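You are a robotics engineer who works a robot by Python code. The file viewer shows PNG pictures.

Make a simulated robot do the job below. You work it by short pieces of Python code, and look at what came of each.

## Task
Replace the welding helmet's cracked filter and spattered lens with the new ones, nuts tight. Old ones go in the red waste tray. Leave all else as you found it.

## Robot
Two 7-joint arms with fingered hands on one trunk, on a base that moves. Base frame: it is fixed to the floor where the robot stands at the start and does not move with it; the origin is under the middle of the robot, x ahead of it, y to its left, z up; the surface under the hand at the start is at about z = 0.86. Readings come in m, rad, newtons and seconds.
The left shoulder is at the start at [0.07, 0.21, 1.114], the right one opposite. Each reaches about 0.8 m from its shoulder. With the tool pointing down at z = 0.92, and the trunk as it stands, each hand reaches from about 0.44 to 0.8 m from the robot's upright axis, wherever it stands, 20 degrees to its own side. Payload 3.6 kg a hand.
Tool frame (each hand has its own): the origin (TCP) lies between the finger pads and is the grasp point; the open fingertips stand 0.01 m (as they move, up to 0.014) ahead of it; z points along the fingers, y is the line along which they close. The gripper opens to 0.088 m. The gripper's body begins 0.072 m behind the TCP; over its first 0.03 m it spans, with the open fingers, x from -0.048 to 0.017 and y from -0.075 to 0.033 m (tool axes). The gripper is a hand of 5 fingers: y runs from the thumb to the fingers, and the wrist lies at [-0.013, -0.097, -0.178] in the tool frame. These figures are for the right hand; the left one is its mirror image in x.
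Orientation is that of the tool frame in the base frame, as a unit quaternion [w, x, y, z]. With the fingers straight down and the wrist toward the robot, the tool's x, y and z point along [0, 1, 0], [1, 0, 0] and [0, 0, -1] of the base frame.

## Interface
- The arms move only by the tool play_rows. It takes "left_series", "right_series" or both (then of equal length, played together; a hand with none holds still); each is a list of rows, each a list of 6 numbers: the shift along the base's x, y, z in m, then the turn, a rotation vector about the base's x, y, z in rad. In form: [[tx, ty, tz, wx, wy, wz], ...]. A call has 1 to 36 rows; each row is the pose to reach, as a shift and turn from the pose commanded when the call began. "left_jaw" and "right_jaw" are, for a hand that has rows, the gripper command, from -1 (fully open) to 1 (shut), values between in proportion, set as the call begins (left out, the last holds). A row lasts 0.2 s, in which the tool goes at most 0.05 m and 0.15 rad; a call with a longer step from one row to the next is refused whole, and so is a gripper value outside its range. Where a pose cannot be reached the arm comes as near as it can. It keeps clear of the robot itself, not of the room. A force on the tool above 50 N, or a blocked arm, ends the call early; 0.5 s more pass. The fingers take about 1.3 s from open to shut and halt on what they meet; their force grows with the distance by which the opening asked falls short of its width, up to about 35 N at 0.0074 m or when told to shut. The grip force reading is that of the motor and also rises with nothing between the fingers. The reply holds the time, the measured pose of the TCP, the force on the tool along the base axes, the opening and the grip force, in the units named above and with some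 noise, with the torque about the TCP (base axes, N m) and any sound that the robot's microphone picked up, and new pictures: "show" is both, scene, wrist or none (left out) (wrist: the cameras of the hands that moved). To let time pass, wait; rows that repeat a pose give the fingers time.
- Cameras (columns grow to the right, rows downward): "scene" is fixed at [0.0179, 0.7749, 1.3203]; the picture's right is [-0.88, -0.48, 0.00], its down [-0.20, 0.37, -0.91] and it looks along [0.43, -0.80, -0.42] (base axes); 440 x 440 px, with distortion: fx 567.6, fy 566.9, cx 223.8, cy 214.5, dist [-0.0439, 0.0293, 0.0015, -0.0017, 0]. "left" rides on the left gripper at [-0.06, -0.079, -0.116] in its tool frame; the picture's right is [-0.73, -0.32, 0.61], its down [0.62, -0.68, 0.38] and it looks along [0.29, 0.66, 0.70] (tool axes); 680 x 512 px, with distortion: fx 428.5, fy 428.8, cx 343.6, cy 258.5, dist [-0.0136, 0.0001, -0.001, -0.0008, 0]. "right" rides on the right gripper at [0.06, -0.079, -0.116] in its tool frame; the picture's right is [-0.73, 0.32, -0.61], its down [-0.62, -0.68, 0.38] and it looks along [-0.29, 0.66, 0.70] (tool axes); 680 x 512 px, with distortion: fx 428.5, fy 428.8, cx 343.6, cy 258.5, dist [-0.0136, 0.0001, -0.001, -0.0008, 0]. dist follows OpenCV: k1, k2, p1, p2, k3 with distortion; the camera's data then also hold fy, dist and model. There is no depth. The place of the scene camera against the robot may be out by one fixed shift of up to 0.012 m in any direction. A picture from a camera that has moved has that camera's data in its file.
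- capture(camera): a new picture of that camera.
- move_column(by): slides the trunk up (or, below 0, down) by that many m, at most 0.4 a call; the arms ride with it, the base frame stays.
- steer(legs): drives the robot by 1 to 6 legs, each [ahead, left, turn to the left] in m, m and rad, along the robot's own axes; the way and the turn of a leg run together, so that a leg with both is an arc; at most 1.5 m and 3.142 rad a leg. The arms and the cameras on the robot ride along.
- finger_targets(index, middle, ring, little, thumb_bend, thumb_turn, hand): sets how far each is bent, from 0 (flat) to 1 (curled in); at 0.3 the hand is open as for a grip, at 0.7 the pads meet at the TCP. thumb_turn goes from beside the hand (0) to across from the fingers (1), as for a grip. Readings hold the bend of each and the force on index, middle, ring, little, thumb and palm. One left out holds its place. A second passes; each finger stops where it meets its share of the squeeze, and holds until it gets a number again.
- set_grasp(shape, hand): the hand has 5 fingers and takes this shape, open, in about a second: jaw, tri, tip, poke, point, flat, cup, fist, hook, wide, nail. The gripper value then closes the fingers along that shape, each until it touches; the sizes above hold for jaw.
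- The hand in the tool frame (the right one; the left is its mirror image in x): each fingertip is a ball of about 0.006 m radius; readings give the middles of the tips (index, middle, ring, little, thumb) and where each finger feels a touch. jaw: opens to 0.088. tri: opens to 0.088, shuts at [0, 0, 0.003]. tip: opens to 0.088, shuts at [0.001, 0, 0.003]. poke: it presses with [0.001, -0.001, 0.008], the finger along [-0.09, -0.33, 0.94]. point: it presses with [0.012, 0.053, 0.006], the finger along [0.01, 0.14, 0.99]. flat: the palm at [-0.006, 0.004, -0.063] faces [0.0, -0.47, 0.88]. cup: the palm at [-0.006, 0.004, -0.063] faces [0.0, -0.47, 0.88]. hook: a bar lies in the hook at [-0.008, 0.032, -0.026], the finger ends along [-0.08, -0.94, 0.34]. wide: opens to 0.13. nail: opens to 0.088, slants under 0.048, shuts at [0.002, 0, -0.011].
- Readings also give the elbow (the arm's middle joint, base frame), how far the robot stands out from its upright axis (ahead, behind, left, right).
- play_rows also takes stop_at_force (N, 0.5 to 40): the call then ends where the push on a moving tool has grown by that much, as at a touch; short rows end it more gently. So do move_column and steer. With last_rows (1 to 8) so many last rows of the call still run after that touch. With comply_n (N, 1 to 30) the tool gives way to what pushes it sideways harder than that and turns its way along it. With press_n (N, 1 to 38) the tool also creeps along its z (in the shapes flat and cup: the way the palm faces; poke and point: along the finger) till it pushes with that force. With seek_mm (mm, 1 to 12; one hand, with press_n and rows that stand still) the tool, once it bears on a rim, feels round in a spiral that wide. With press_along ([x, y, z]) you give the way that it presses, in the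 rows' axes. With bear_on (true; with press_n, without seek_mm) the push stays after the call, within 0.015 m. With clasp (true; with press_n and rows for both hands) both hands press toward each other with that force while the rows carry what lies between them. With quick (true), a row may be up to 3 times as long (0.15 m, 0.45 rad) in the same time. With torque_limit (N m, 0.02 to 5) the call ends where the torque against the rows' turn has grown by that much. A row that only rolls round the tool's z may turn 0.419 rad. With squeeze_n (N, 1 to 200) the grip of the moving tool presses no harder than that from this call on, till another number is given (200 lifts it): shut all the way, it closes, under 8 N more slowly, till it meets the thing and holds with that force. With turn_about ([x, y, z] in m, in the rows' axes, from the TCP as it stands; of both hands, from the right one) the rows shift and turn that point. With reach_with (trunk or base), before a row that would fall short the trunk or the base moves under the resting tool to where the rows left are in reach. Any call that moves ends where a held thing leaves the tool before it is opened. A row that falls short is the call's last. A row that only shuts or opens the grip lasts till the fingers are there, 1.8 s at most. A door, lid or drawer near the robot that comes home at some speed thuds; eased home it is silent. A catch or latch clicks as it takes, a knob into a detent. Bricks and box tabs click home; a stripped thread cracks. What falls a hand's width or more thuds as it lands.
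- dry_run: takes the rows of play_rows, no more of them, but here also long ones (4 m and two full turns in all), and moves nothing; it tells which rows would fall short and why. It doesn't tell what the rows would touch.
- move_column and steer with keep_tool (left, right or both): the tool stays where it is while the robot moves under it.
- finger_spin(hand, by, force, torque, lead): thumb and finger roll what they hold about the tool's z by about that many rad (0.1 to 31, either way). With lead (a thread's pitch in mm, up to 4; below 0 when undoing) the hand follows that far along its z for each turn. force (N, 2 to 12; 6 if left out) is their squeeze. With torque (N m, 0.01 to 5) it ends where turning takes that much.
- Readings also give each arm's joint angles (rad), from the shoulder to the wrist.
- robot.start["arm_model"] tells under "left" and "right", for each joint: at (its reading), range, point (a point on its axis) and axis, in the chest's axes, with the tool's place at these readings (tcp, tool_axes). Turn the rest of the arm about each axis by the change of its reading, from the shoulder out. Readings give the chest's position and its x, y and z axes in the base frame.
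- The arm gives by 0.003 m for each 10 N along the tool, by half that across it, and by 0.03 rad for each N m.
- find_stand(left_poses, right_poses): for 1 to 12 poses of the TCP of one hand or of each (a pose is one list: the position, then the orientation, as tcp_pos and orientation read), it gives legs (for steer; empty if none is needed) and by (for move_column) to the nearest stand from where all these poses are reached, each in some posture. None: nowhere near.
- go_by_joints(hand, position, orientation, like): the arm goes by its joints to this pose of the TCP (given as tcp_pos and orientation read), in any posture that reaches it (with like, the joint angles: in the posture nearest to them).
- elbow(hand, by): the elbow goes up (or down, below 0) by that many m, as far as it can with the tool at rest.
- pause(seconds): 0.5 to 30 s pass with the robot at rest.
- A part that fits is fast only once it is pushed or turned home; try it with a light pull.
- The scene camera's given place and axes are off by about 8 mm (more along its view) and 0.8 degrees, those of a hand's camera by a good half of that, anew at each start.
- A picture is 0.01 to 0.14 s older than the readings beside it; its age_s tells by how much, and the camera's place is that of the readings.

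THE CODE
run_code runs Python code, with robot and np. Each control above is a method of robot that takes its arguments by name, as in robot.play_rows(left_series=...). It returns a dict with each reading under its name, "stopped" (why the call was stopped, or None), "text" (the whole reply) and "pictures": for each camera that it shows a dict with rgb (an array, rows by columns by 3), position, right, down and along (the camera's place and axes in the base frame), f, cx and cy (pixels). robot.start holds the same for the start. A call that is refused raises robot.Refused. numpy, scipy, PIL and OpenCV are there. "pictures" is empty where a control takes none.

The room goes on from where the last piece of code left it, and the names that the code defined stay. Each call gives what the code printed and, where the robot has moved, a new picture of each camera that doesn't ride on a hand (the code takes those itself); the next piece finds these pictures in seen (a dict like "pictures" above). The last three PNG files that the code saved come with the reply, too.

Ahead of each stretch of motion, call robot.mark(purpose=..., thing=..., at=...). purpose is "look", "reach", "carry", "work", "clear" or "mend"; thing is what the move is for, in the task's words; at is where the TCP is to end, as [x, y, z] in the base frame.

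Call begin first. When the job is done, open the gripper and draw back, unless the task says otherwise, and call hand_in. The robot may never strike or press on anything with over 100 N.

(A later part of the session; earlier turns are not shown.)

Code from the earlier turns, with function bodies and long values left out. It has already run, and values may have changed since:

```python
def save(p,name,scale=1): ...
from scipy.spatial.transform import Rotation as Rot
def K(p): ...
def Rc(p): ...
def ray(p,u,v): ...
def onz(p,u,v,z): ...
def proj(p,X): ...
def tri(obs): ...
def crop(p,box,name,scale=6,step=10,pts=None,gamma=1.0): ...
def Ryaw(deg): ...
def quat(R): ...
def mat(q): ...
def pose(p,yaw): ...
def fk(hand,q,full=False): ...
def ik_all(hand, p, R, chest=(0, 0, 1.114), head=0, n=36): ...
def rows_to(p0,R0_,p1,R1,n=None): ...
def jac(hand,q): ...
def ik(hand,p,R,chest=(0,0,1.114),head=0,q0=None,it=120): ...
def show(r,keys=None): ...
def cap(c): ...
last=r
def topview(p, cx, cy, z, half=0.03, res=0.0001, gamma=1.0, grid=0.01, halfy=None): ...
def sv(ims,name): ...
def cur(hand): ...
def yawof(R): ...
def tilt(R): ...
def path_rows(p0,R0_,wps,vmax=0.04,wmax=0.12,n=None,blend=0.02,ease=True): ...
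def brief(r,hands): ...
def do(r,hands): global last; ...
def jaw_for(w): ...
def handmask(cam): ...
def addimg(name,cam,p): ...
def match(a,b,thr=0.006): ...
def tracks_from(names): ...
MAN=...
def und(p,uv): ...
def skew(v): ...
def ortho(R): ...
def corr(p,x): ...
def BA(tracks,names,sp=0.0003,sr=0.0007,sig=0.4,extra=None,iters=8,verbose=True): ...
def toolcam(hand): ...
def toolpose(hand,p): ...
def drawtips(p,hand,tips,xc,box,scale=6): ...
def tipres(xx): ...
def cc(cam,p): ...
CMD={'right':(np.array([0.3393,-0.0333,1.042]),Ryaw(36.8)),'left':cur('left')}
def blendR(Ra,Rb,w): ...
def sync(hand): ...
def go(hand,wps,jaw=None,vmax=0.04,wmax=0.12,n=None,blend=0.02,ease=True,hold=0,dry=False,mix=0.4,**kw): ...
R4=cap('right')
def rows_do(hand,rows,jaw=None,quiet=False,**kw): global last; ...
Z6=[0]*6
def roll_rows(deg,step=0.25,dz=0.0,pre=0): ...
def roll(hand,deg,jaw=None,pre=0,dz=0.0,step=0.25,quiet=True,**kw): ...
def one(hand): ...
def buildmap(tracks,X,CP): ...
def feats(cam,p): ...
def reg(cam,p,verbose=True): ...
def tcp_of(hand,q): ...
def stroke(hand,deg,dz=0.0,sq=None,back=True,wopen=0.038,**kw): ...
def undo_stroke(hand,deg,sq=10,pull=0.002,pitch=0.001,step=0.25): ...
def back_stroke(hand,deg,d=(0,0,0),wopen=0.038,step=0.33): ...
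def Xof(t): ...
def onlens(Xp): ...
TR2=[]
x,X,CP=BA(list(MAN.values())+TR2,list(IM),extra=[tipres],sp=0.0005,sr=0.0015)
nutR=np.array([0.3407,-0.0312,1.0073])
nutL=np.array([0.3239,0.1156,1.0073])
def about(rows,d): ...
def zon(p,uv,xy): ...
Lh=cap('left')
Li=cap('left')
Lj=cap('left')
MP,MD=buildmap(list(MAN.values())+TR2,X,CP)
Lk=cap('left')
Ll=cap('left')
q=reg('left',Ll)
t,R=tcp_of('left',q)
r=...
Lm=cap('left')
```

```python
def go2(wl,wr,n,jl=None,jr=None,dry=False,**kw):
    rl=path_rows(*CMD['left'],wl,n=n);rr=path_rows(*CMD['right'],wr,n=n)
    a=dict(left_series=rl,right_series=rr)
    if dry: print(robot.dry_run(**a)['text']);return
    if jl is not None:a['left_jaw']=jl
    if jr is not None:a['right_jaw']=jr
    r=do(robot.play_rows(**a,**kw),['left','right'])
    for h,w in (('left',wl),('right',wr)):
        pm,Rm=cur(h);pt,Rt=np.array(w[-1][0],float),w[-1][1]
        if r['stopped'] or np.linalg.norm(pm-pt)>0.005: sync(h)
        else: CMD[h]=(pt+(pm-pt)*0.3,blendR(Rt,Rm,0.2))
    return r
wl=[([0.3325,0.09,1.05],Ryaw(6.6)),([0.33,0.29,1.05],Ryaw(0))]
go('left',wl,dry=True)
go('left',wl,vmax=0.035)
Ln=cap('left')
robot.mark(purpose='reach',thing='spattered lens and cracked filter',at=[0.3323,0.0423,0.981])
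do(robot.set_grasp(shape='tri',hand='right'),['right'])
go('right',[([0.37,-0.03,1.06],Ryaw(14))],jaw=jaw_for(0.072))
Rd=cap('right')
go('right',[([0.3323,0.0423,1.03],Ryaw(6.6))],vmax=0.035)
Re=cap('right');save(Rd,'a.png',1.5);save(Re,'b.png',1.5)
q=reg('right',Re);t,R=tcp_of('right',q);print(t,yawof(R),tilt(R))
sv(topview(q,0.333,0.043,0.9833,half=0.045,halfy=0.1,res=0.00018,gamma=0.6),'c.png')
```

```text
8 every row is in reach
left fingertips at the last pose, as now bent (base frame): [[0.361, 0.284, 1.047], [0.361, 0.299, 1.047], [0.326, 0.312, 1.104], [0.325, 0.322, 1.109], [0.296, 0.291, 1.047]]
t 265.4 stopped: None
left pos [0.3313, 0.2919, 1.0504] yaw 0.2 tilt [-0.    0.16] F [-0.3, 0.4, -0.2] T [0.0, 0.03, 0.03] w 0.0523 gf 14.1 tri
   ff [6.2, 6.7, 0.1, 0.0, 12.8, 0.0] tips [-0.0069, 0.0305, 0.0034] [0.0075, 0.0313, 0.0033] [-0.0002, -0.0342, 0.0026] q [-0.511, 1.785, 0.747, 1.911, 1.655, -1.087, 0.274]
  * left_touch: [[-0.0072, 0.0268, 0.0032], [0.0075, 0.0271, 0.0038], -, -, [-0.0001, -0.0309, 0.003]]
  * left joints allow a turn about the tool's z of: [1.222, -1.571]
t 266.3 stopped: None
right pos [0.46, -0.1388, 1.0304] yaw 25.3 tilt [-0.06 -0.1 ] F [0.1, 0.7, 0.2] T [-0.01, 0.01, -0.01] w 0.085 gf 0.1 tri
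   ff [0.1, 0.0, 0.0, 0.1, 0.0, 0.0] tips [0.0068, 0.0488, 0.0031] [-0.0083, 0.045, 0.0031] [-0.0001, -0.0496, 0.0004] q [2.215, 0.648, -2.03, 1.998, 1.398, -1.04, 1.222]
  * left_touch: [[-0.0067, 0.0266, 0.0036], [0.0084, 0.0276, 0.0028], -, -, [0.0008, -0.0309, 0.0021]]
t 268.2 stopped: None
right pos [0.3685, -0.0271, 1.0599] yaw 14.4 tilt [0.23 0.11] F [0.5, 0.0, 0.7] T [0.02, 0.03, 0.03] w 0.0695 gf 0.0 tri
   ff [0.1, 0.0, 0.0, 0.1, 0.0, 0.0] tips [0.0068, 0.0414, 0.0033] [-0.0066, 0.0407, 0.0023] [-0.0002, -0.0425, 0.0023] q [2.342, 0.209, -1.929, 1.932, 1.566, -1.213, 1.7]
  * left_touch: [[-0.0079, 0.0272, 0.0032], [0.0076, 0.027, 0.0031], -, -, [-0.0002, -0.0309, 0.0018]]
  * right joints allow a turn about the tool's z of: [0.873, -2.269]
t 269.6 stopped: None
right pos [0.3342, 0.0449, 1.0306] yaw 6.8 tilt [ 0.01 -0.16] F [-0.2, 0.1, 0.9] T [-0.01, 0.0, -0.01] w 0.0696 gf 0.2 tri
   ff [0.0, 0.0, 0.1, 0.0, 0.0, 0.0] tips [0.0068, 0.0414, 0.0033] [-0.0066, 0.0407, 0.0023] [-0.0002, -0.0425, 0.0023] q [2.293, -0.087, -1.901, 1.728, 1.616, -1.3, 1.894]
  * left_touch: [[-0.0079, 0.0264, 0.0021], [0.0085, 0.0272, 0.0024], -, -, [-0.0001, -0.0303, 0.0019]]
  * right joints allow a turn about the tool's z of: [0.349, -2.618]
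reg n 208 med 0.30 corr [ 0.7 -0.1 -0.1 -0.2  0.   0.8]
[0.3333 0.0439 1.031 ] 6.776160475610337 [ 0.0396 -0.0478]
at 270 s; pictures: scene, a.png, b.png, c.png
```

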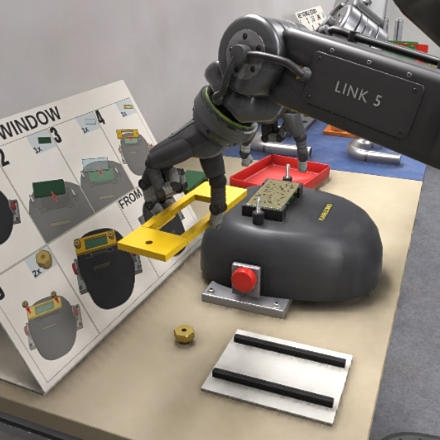

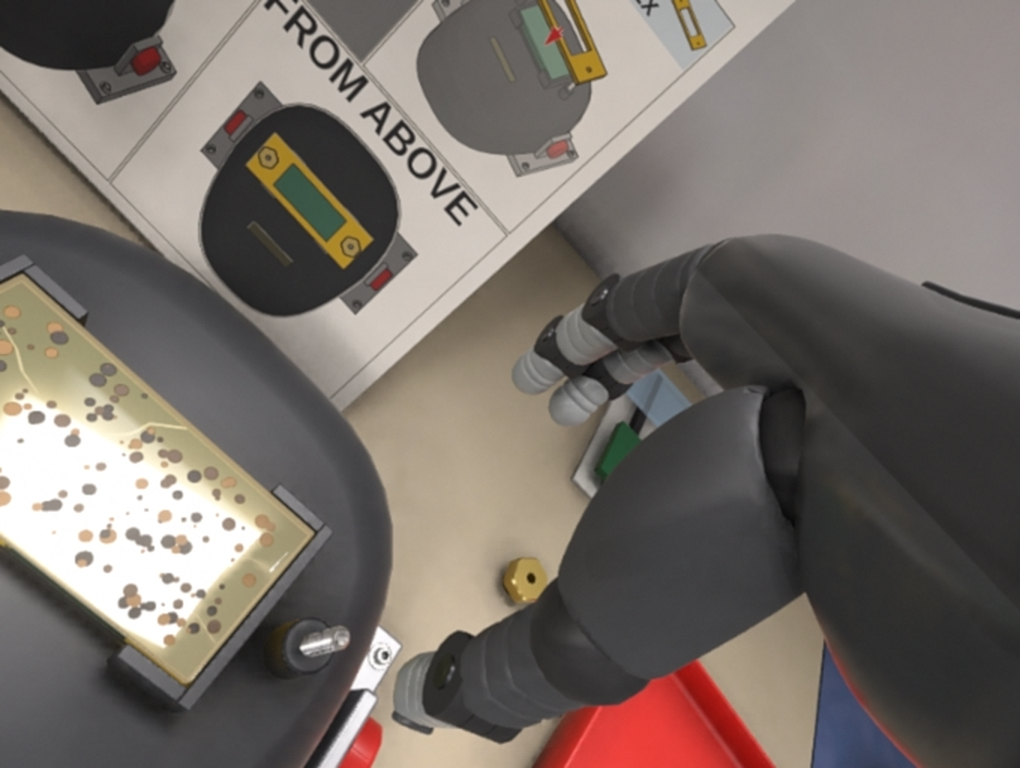

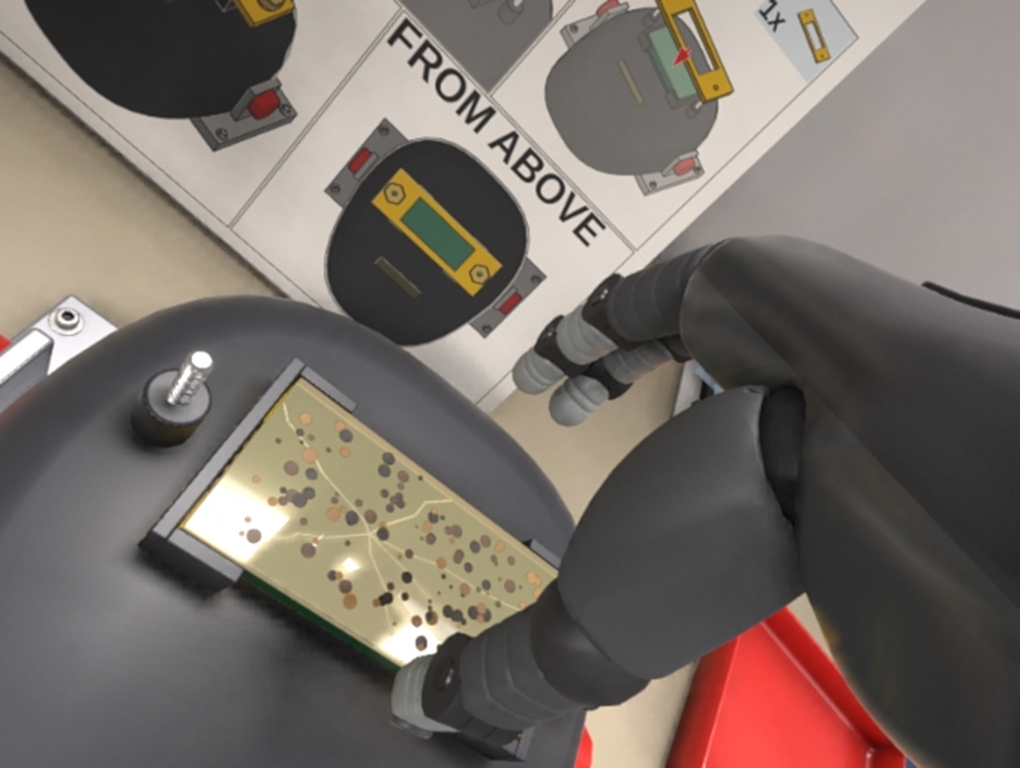

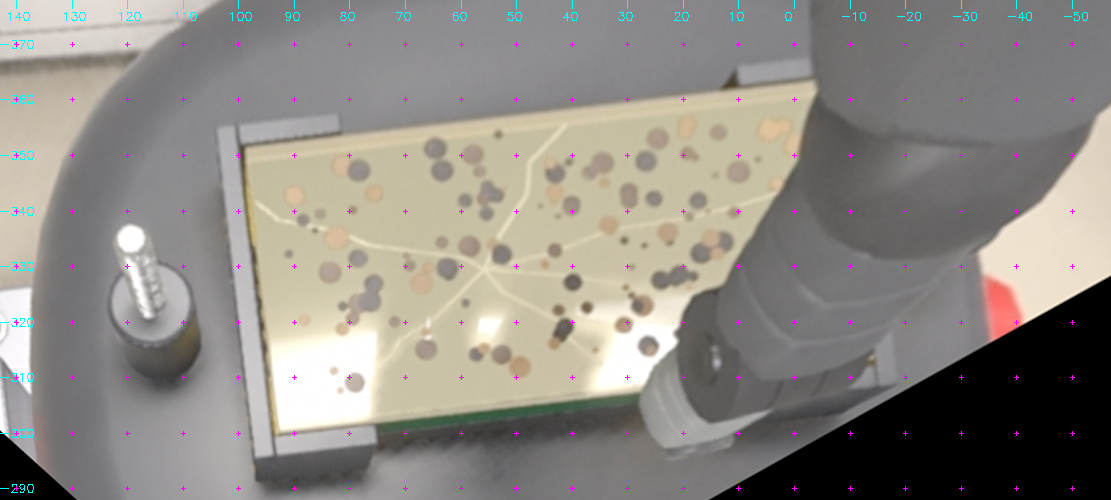

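```python
Qd=reg('right',Rd);Qe=reg('right',Re)
crop(Re,(80,220,280,460),'a.png',5,gamma=0.55)
crop(Rd,(50,310,250,490),'b.png',6,gamma=0.55)
crop(Rd,(0,160,90,240),'c.png',8,gamma=0.55)
```

```text
reg n 179 med 0.26 corr [ 0.8 -0.4  0.8  0.7  0.   0.2]
reg n 208 med 0.30 corr [ 0.7 -0.1 -0.1 -0.2  0.   0.8]
at 270 s; pictures: a.png, b.png, c.png
```

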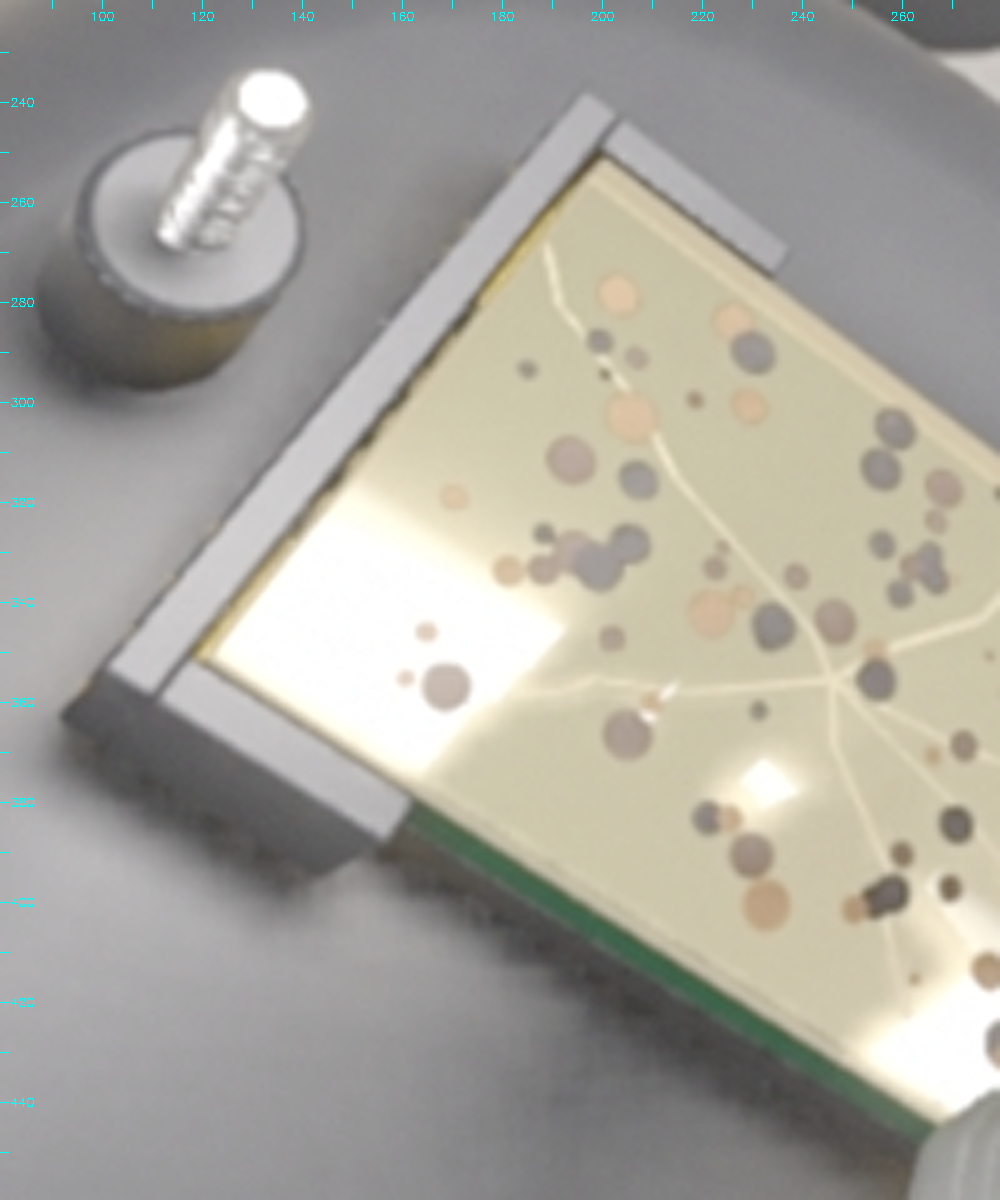

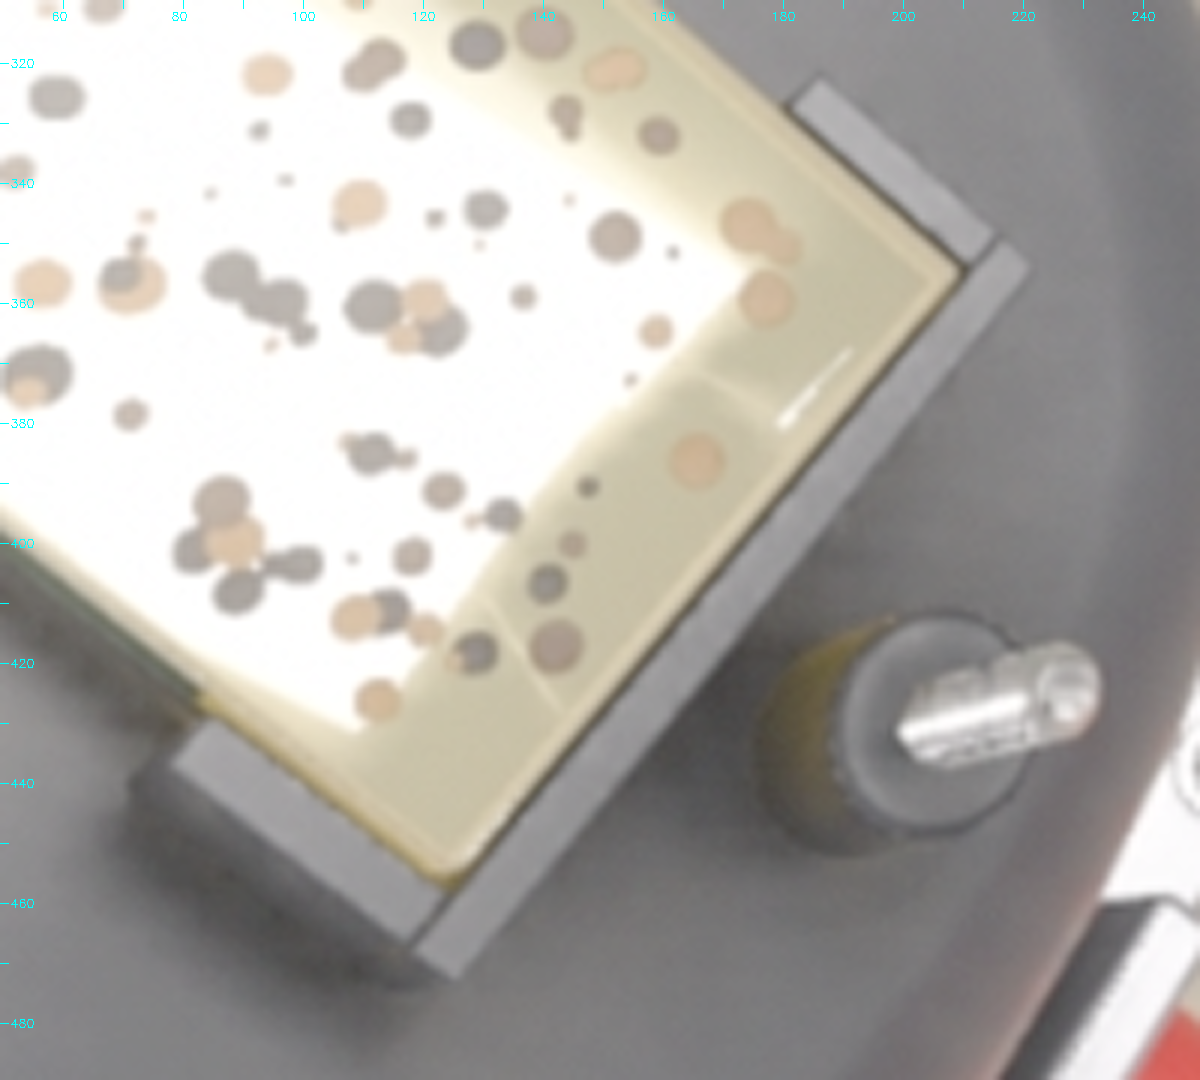

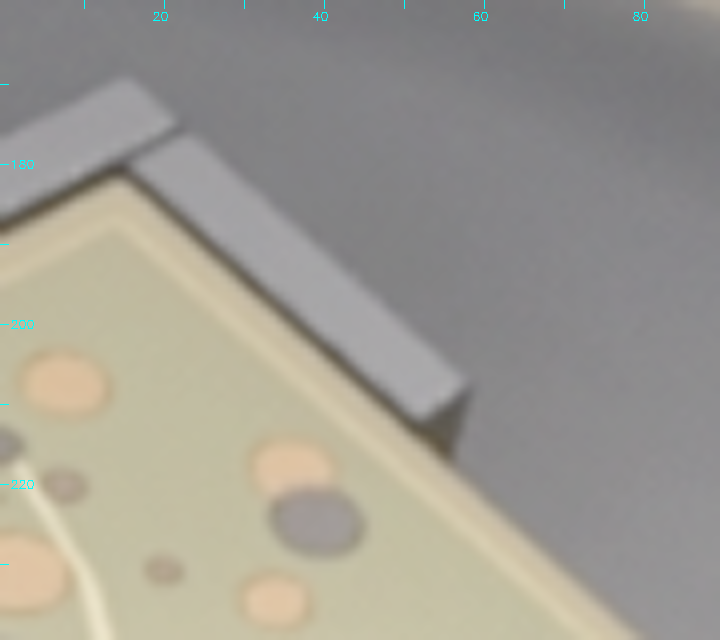

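```python
HY=6.55;HO=np.array([0.3323,0.0422,0]);HR=Rot.from_euler('z',HY,degrees=True).as_matrix()
def H(p): return ((np.array(p)-HO)@HR*1000).round(2)
def Hw(u,v,z): return HO+HR@np.array([u,v,z])/1000
for n,a,b in [('wall FL outer',(197,238),(15.5,169)),('wall FL end',(237.3,269),(58.3,207)),('spot1',(203,278.5),(7.3,207.5)),('spot2',(230.3,290.2),(39,224.8)),('spot3',(218.5,299.5),(19.8,230.7)),('lens corner',(200.3,251.5),(14.6,182.3))]:
    Xp,e=tri([(Qe,*a),(Qd,*b)]);print(n,H(Xp),np.round(e[0]*1000,2))
zw=0.9825
for n,q,uv in [('FL in',Qe,(200,249.5)),('NL in',Qe,(118,351)),('NL out',Qe,(101,352.5)),('NL end in',Qe,(162,379.8)),('NL end out',Qe,(156.5,387.5)),('FR in',Qd,(210.8,354)),('NR in',Qd,(124,457.5)),('FR out',Qd,(221,354)),('NR out',Qd,(125,473)),('NR end out',Qd,(78,436.5)),('FR end in',Qd,(180.5,327))]:
    print(n,H(onz(q,*uv,zw)))
# heights along the near side plane of the plates
def onu(q,uv,u):
    o,d=ray(q,*uv);n=HR[:,0];return H(o+d*((HO+n*u/1000-o)@n)/(d@n))
for uv in [(215,410.5),(214,413),(211,417.5)]: print('near side',onu(Qe,uv,-25.4))
print('wall foot',onu(Qe,(143,395),-30),'boss L',H(onz(Qe,118.5,264.5,zw)),'stud L top',zon(Qe,(134,240),nutL),'stud R top',zon(Qd,(227,424.5),nutR))
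crop(Re,(180,380,260,450),'a.png',12,gamma=0.5)
crop(R4,(80,110,230,370),'b.png',4,gamma=0.45)
```

```text
wall FL outer [ 30.25  58.54 982.28] 0.05
wall FL end [ 30.66  36.67 981.73] 0.02
spot1 [ 15.89  46.28 982.77] 0.09
spot2 [ 19.02  34.15 983.03] 0.09
spot3 [ 12.2   36.06 982.94] 0.08
lens corner [ 25.81  53.92 982.28] 0.1
FL in [ 26.49  54.58 982.5 ]
NL in [-26.45  54.72 982.5 ]
NL out [-29.83  58.78 982.5 ]
NL end in [-26.69  36.47 982.5 ]
NL end out [-29.89  36.54 982.5 ]
FR in [ 26.75 -54.59 982.5 ]
NR in [-26.11 -54.51 982.5 ]
FR out [ 30.03 -58.29 982.5 ]
NR out [-29.81 -58.56 982.5 ]
NR end out [-29.76 -36.54 982.5 ]
FR end in [ 26.78 -36.01 982.5 ]
near side [-25.4   13.15 981.12]
near side [-25.4   12.09 977.94]
near side [-25.4   10.28 971.12]
wall foot [-30.    36.65 965.63] boss L [ -0.27  74.22 982.5 ] stud L top 1.004405380772808 stud R top 1.0050076689284246
at 270 s; pictures: a.png, b.png
```

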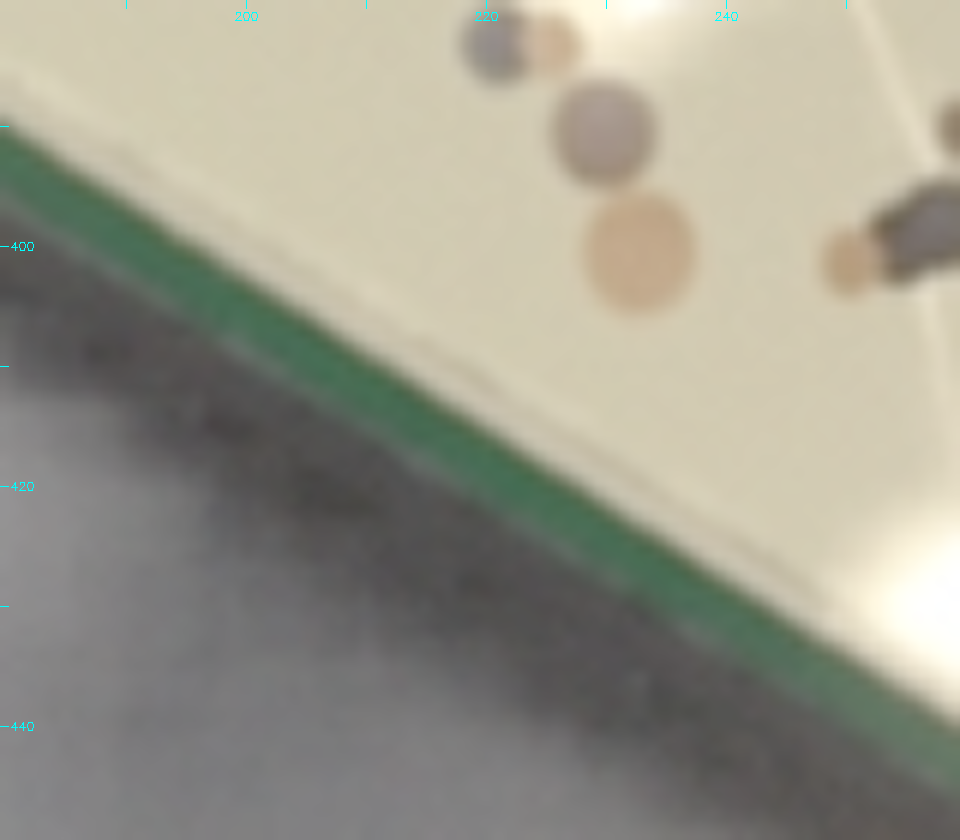

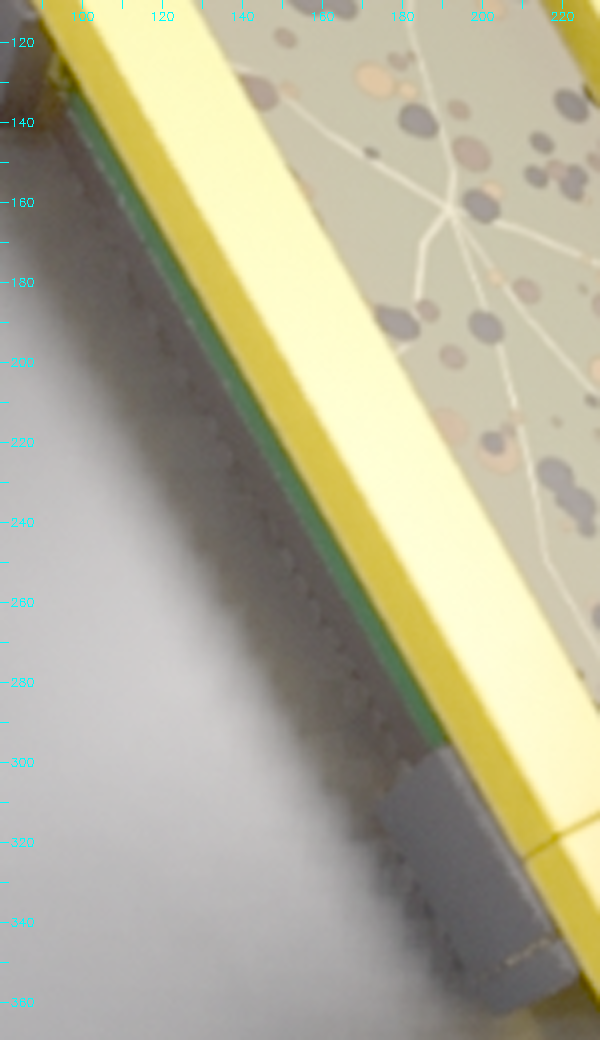

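```python
CMD['right']=(np.array([0.3334,0.0440,1.0308]),Ryaw(6.75))
go('right',[(Hw(0.3,0,1005),Ryaw(HY)),(Hw(0.3,0,980.7),Ryaw(HY))],vmax=0.012,stop_at_force=5)
Rf=cap('right');q=reg('right',Rf);t,R=tcp_of('right',q);print(H(t),yawof(R),tilt(R))
save(Rf,'a.png',1.5)
if abs(H(t)[2]-980.7)<1.2 and not last['stopped']:
    r=rows_do('right',[Z6,Z6],jaw=1,squeeze_n=10)
    Rg=cap('right');save(Rg,'b.png',1.5)
```

```text
t 272.2 stopped: None
right pos [0.3312, 0.0407, 0.9803] yaw 6.8 tilt [ 0.01 -0.16] F [-0.3, -0.1, -0.1] T [0.04, 0.02, 0.0] w 0.0696 gf 0.1 tri
   ff [0.0, 0.0, 0.1, 0.0, 0.0, 0.0] tips [0.0068, 0.0414, 0.0033] [-0.0066, 0.0407, 0.0023] [-0.0002, -0.0425, 0.0023] q [2.073, -0.07, -1.854, 1.785, 1.393, -1.408, 1.993]
  * left_touch: [[-0.0074, 0.027, 0.0035], [0.007, 0.0266, 0.0028], -, -, [-0.0002, -0.0311, 0.0023]]
  * right joints allow a turn about the tool's z of: [0.349, -2.618]
reg n 105 med 0.36 corr [ 0.3  0.1  1.2 -2.2  0.3 -0.4]
[ -0.43  -1.81 979.63] 6.816575832662571 [ 0.0417 -0.1125]
t 274.2 stopped: None
right pos [0.3313, 0.0408, 0.9803] yaw 6.8 tilt [ 0.01 -0.16] F [0.7, 0.1, 0.1] T [-0.01, -0.07, -0.01] w 0.0455 gf 10.2 tri
   ff [5.6, 5.1, 0.0, 0.1, 9.9, 0.0] tips [0.0071, 0.0296, 0.0027] [-0.0072, 0.029, 0.0036] [-0.0001, -0.0302, 0.0027] q [2.073, -0.07, -1.854, 1.785, 1.393, -1.408, 1.995]
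  * left_mean force: [-0.03, 0.03, -0.5]
  * left_touch: [[-0.008, 0.027, 0.0026], [0.0066, 0.0271, 0.003], -, -, [-0.0003, -0.0312, 0.0031]]
  * right_mean force: [0.38, -0.03, 0.06]
  * right_touch: [[0.0069, 0.025, 0.0039], [-0.0069, 0.0248, 0.0033], -, -, [0.0004, -0.0261, 0.0026]]
  * right joints allow a turn about the tool's z of: [0.349, -2.618]
at 274 s; pictures: scene, a.png, b.png
```

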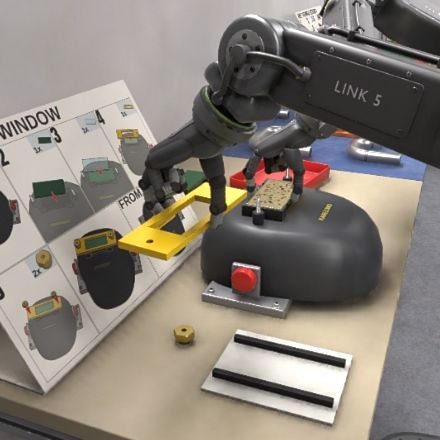

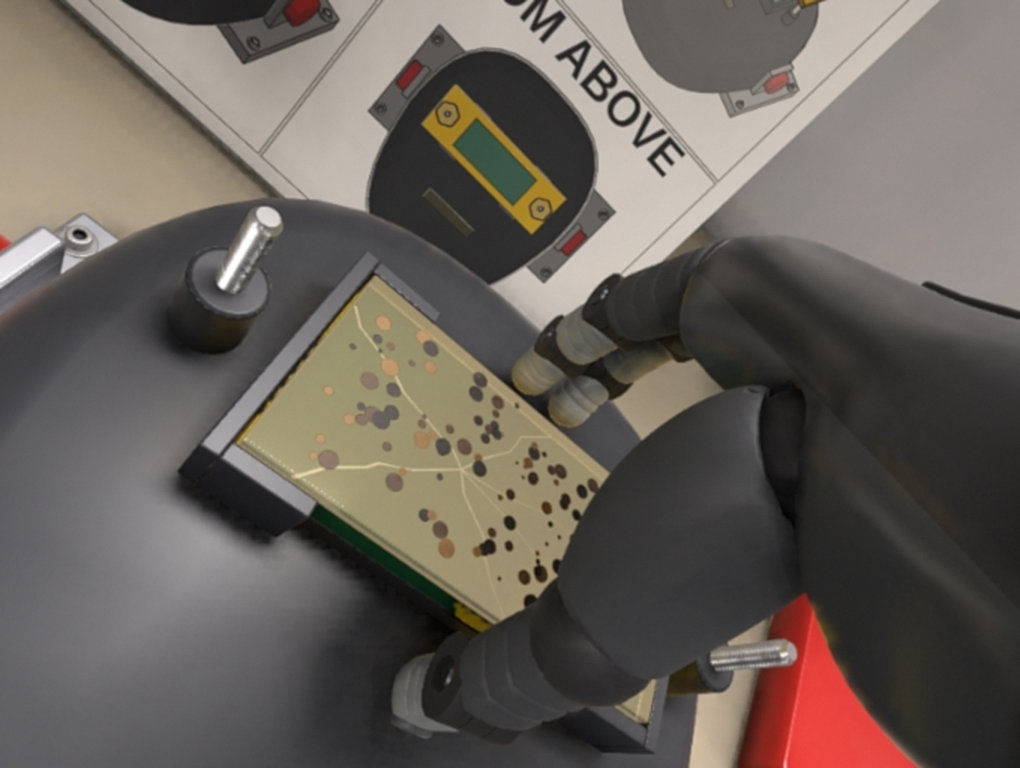

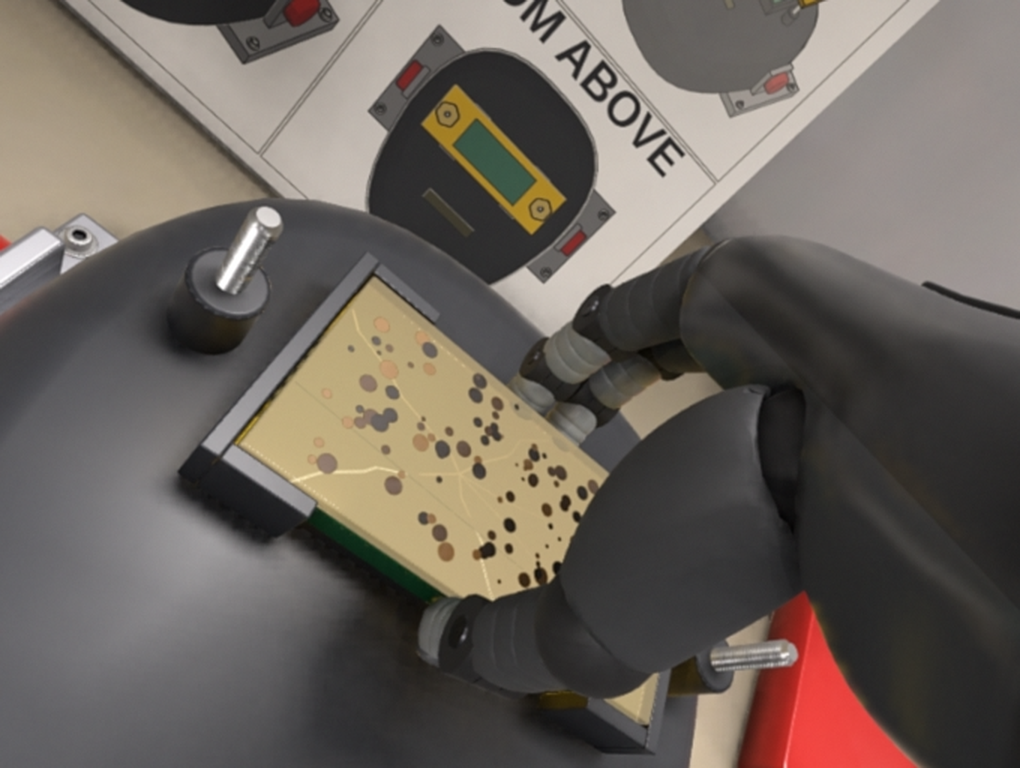

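```python
CMD['right']=(np.array([0.3318,0.0406,0.980]),Ryaw(6.8))
robot.mark(purpose='carry',thing='spattered lens and cracked filter',at=[0.457,-0.29,0.872])
r=go('right',[([0.3318,0.0406,1.025],Ryaw(6.8))],vmax=0.005,stop_at_force=5)
Rh=cap('right');save(Rh,'a.png',1.5)
sv([topview(CP['R1'],0.46,-0.29,0.888,half=0.12,res=0.0005,grid=0.02),topview(CP['S'],0.46,-0.29,0.888,half=0.12,res=0.0005,grid=0.02)],'b.png')
```

```text
t 276.9 stopped: None
right pos [0.333, 0.0406, 1.0252] yaw 7.0 tilt [ 0.01 -0.16] F [-0.3, 0.2, -0.9] T [0.0, 0.02, 0.01] w 0.0449 gf 10.2 tri
   ff [5.1, 4.9, 0.0, 0.0, 10.0, 0.1] tips [0.0071, 0.0296, 0.0027] [-0.0072, 0.029, 0.0036] [-0.0001, -0.0302, 0.0027] q [2.175, -0.049, -1.81, 1.754, 1.504, -1.417, 1.913]
  * left_touch: [[-0.0082, 0.0268, 0.0031], [0.007, 0.0268, 0.0033], -, -, [-0.0002, -0.0311, 0.0028]]
  * right_touch: [[0.0074, 0.0249, 0.0024], [-0.0077, 0.0246, 0.0041], -, -, [-0.0009, -0.0267, 0.0032]]
  * right joints allow a turn about the tool's z of: [0.349, -2.618]
at 277 s; pictures: scene, a.png, b.png
```

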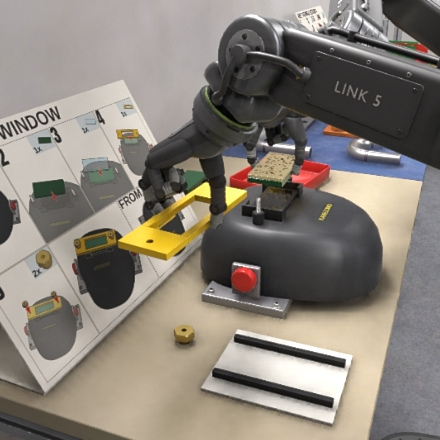

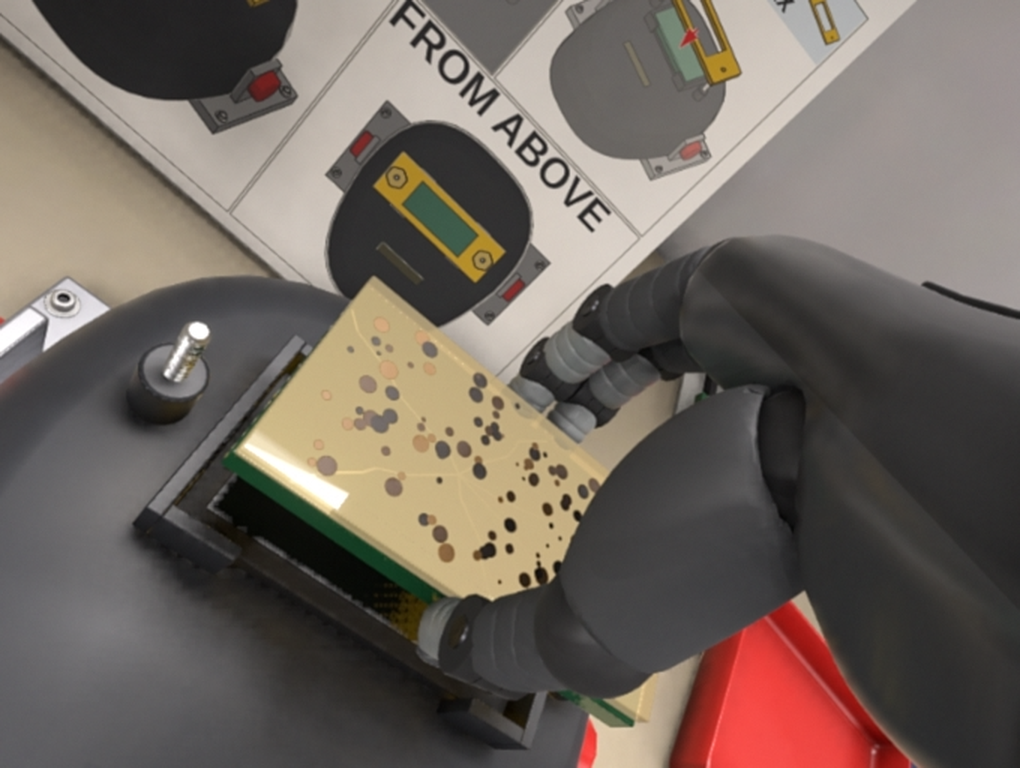

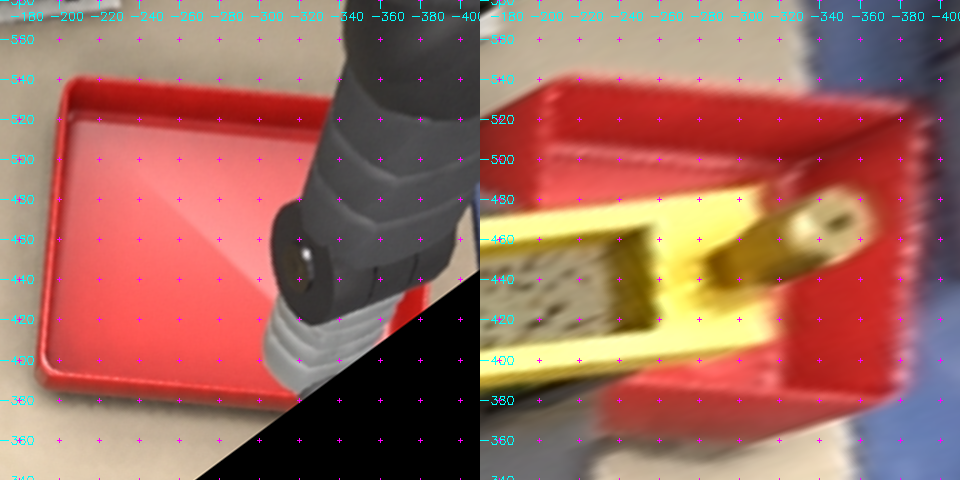

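```python
wp=[([0.39,-0.12,1.035],Ryaw(4)),([0.459,-0.29,0.98],Ryaw(0)),([0.459,-0.29,0.892],Ryaw(0))]
go('right',wp,dry=True,vmax=0.025)
go('right',wp,vmax=0.025,blend=0.03)
Ri=cap('right');save(Ri,'a.png',1.5)
go('right',[([0.459,-0.29,0.866],Ryaw(0))],vmax=0.002,ease=False,stop_at_force=2)
Rj=cap('right');save(Rj,'b.png',1.5)
```

```text
20 every row is in reach
right fingertips at the last pose, as now bent (base frame): [[0.488, -0.283, 0.888], [0.488, -0.297, 0.887], [0.454, -0.311, 0.945], [0.454, -0.321, 0.95], [0.429, -0.29, 0.888]]
t 281.5 stopped: None
right pos [0.4578, -0.291, 0.8918] yaw -0.2 tilt [0.08 0.24] F [-0.4, -0.1, -0.7] T [-0.02, 0.02, -0.03] w 0.0449 gf 9.7 tri
   ff [5.0, 5.0, 0.0, 0.1, 10.0, 0.0] tips [0.0071, 0.0296, 0.0027] [-0.0083, 0.0294, 0.0036] [-0.0001, -0.0302, 0.0027] q [2.03, 1.016, -2.278, 2.251, 0.86, -1.159, 1.682]
  * left_touch: [[-0.0082, 0.027, 0.0033], [0.0072, 0.0277, 0.0029], -, -, [0.0004, -0.0308, 0.0012]]
  * right_touch: [[0.0064, 0.0251, 0.0032], [-0.0074, 0.0247, 0.003], -, -, [-0.0003, -0.026, 0.0043]]
  * right joints allow a turn about the tool's z of: [1.396, -0.873]
t 284.2 stopped: stopped in row 11 (right hand): the force on the tool changed by as much as was asked; the commanded pose now lies on the row's line, as far along as the tool got
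right pos [0.4591, -0.291, 0.8739] yaw -0.2 tilt [0.08 0.24] F [-0.1, -0.7, -1.1] T [0.0, 0.02, 0.0] w 0.045 gf 10.0 tri
   ff [4.8, 5.1, 0.1, 0.0, 9.9, 0.1] tips [0.0071, 0.0296, 0.0027] [-0.0083, 0.0294, 0.0036] [-0.0001, -0.0302, 0.0027] q [1.927, 1.021, -2.222, 2.236, 0.799, -1.171, 1.693]
  * left_touch: [[-0.0076, 0.0277, 0.0032], [0.0083, 0.0269, 0.0033], -, -, [0.0001, -0.0304, 0.0028]]
  * right_touch: [[0.007, 0.0246, 0.003], [-0.0076, 0.025, 0.003], -, -, [0.0, -0.0264, 0.0034]]
  * right joints allow a turn about the tool's z of: [1.571, -0.873]
  * stopped in row 11 (right hand): the force on the tool changed by as much as was asked; the commanded pose now lies on the row's line, as far along as the tool got
at 284 s; pictures: scene, a.png, b.png
```

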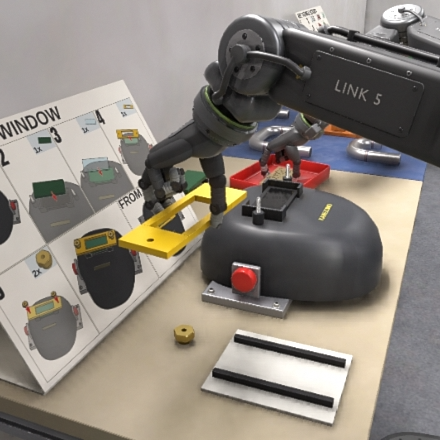

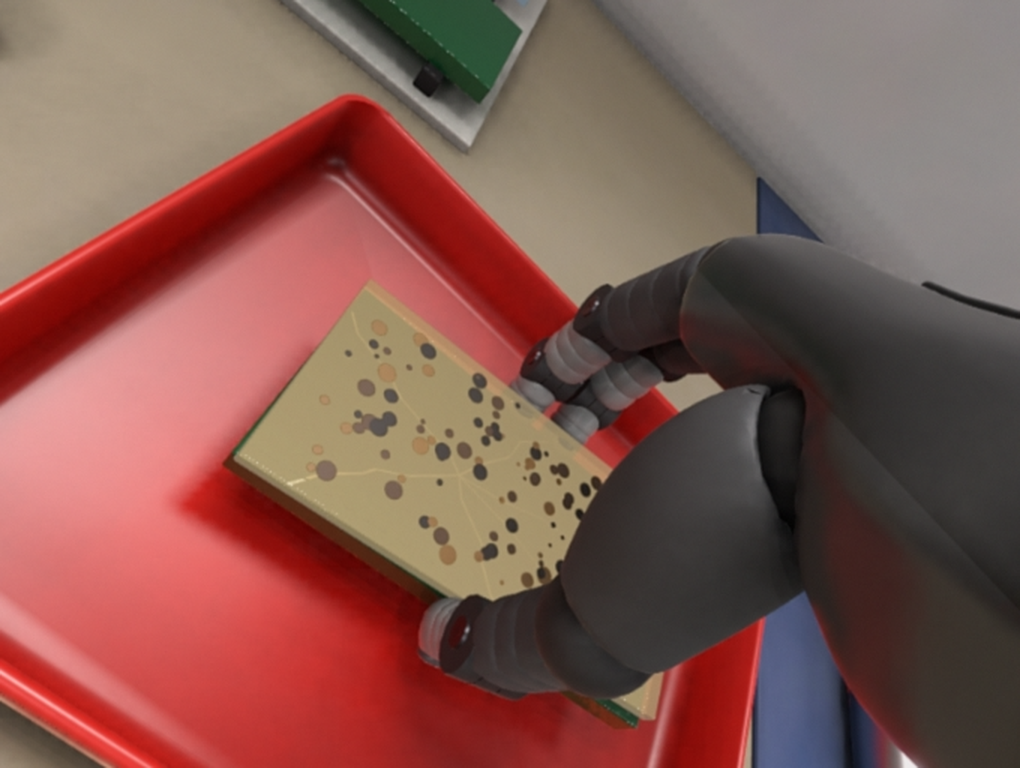

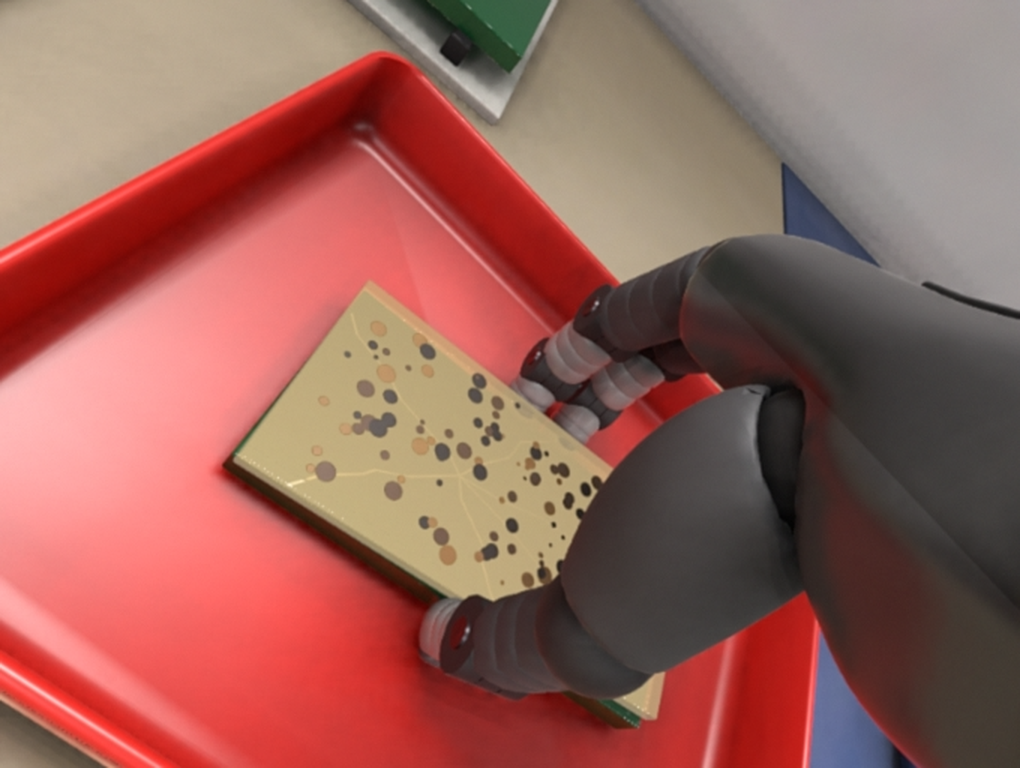

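```python
CMD['right']=(np.array([0.4587,-0.291,0.8739]),Ryaw(-0.1))
robot.mark(purpose='clear',thing='spattered lens and cracked filter',at=[0.459,-0.29,0.92])
rows_do('right',[Z6],jaw=jaw_for(0.068),quiet=True);one('right')
robot.mark(purpose='reach',thing='new filter',at=[0.621,-0.170,0.882])
go('right',[([0.4587,-0.291,0.93],Ryaw(0)),([0.55,-0.22,0.96],Ryaw(5))],vmax=0.035)
Rk=cap('right');save(Rk,'a.png',1.5)
go('right',[([0.621,-0.170,0.922],Ryaw(7.5))],vmax=0.03)
Rl=cap('right');save(Rl,'b.png',1.5)
sv([topview(cc('right',p),0.665,-0.165,0.882,half=0.1,halfy=0.075,res=0.00025,gamma=0.8) for p in (Rk,Rl)],'c.png')
```

```text
t 286.0 [0.459, -0.2908, 0.874] yaw -0.2 [0.1 0.2] F [-0.3, 0.1, 0.7] Tz 0.0 w 0.0691 gf 0.0  
t 288.0 stopped: None
right pos [0.5523, -0.2203, 0.9596] yaw 4.9 tilt [-0.16 -0.01] F [0.1, 0.4, -0.1] T [0.0, 0.02, 0.0] w 0.0696 gf 0.0 tri
   ff [0.0, 0.1, 0.1, 0.0, 0.1, 0.0] tips [0.007, 0.0406, 0.0028] [-0.0068, 0.0396, 0.0028] [0.0004, -0.0404, 0.0028] q [2.002, 0.75, -2.072, 1.815, 1.18, -1.089, 1.356]
  * left_touch: [[-0.007, 0.0261, 0.0029], [0.0083, 0.0267, 0.0033], -, -, [-0.0003, -0.0308, 0.0034]]
  * right joints allow a turn about the tool's z of: [1.222, -1.92]
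t 289.6 stopped: None
right pos [0.6231, -0.1691, 0.9207] yaw 7.4 tilt [-0.08 -0.09] F [0.8, 0.1, -0.6] T [-0.06, 0.0, 0.02] w 0.0696 gf 0.1 tri
   ff [0.0, 0.0, 0.1, 0.1, 0.1, 0.0] tips [0.007, 0.0406, 0.0028] [-0.0068, 0.0396, 0.0028] [0.0004, -0.0404, 0.0028] q [1.831, 0.51, -2.044, 1.389, 1.246, -0.944, 1.183]
  * left_touch: [[-0.0068, 0.0269, 0.0031], [0.0082, 0.0272, 0.0034], -, -, [0.0004, -0.0314, 0.0018]]
  * right joints allow a turn about the tool's z of: [1.047, -1.571]
at 290 s; pictures: scene, a.png, b.png, c.png
```

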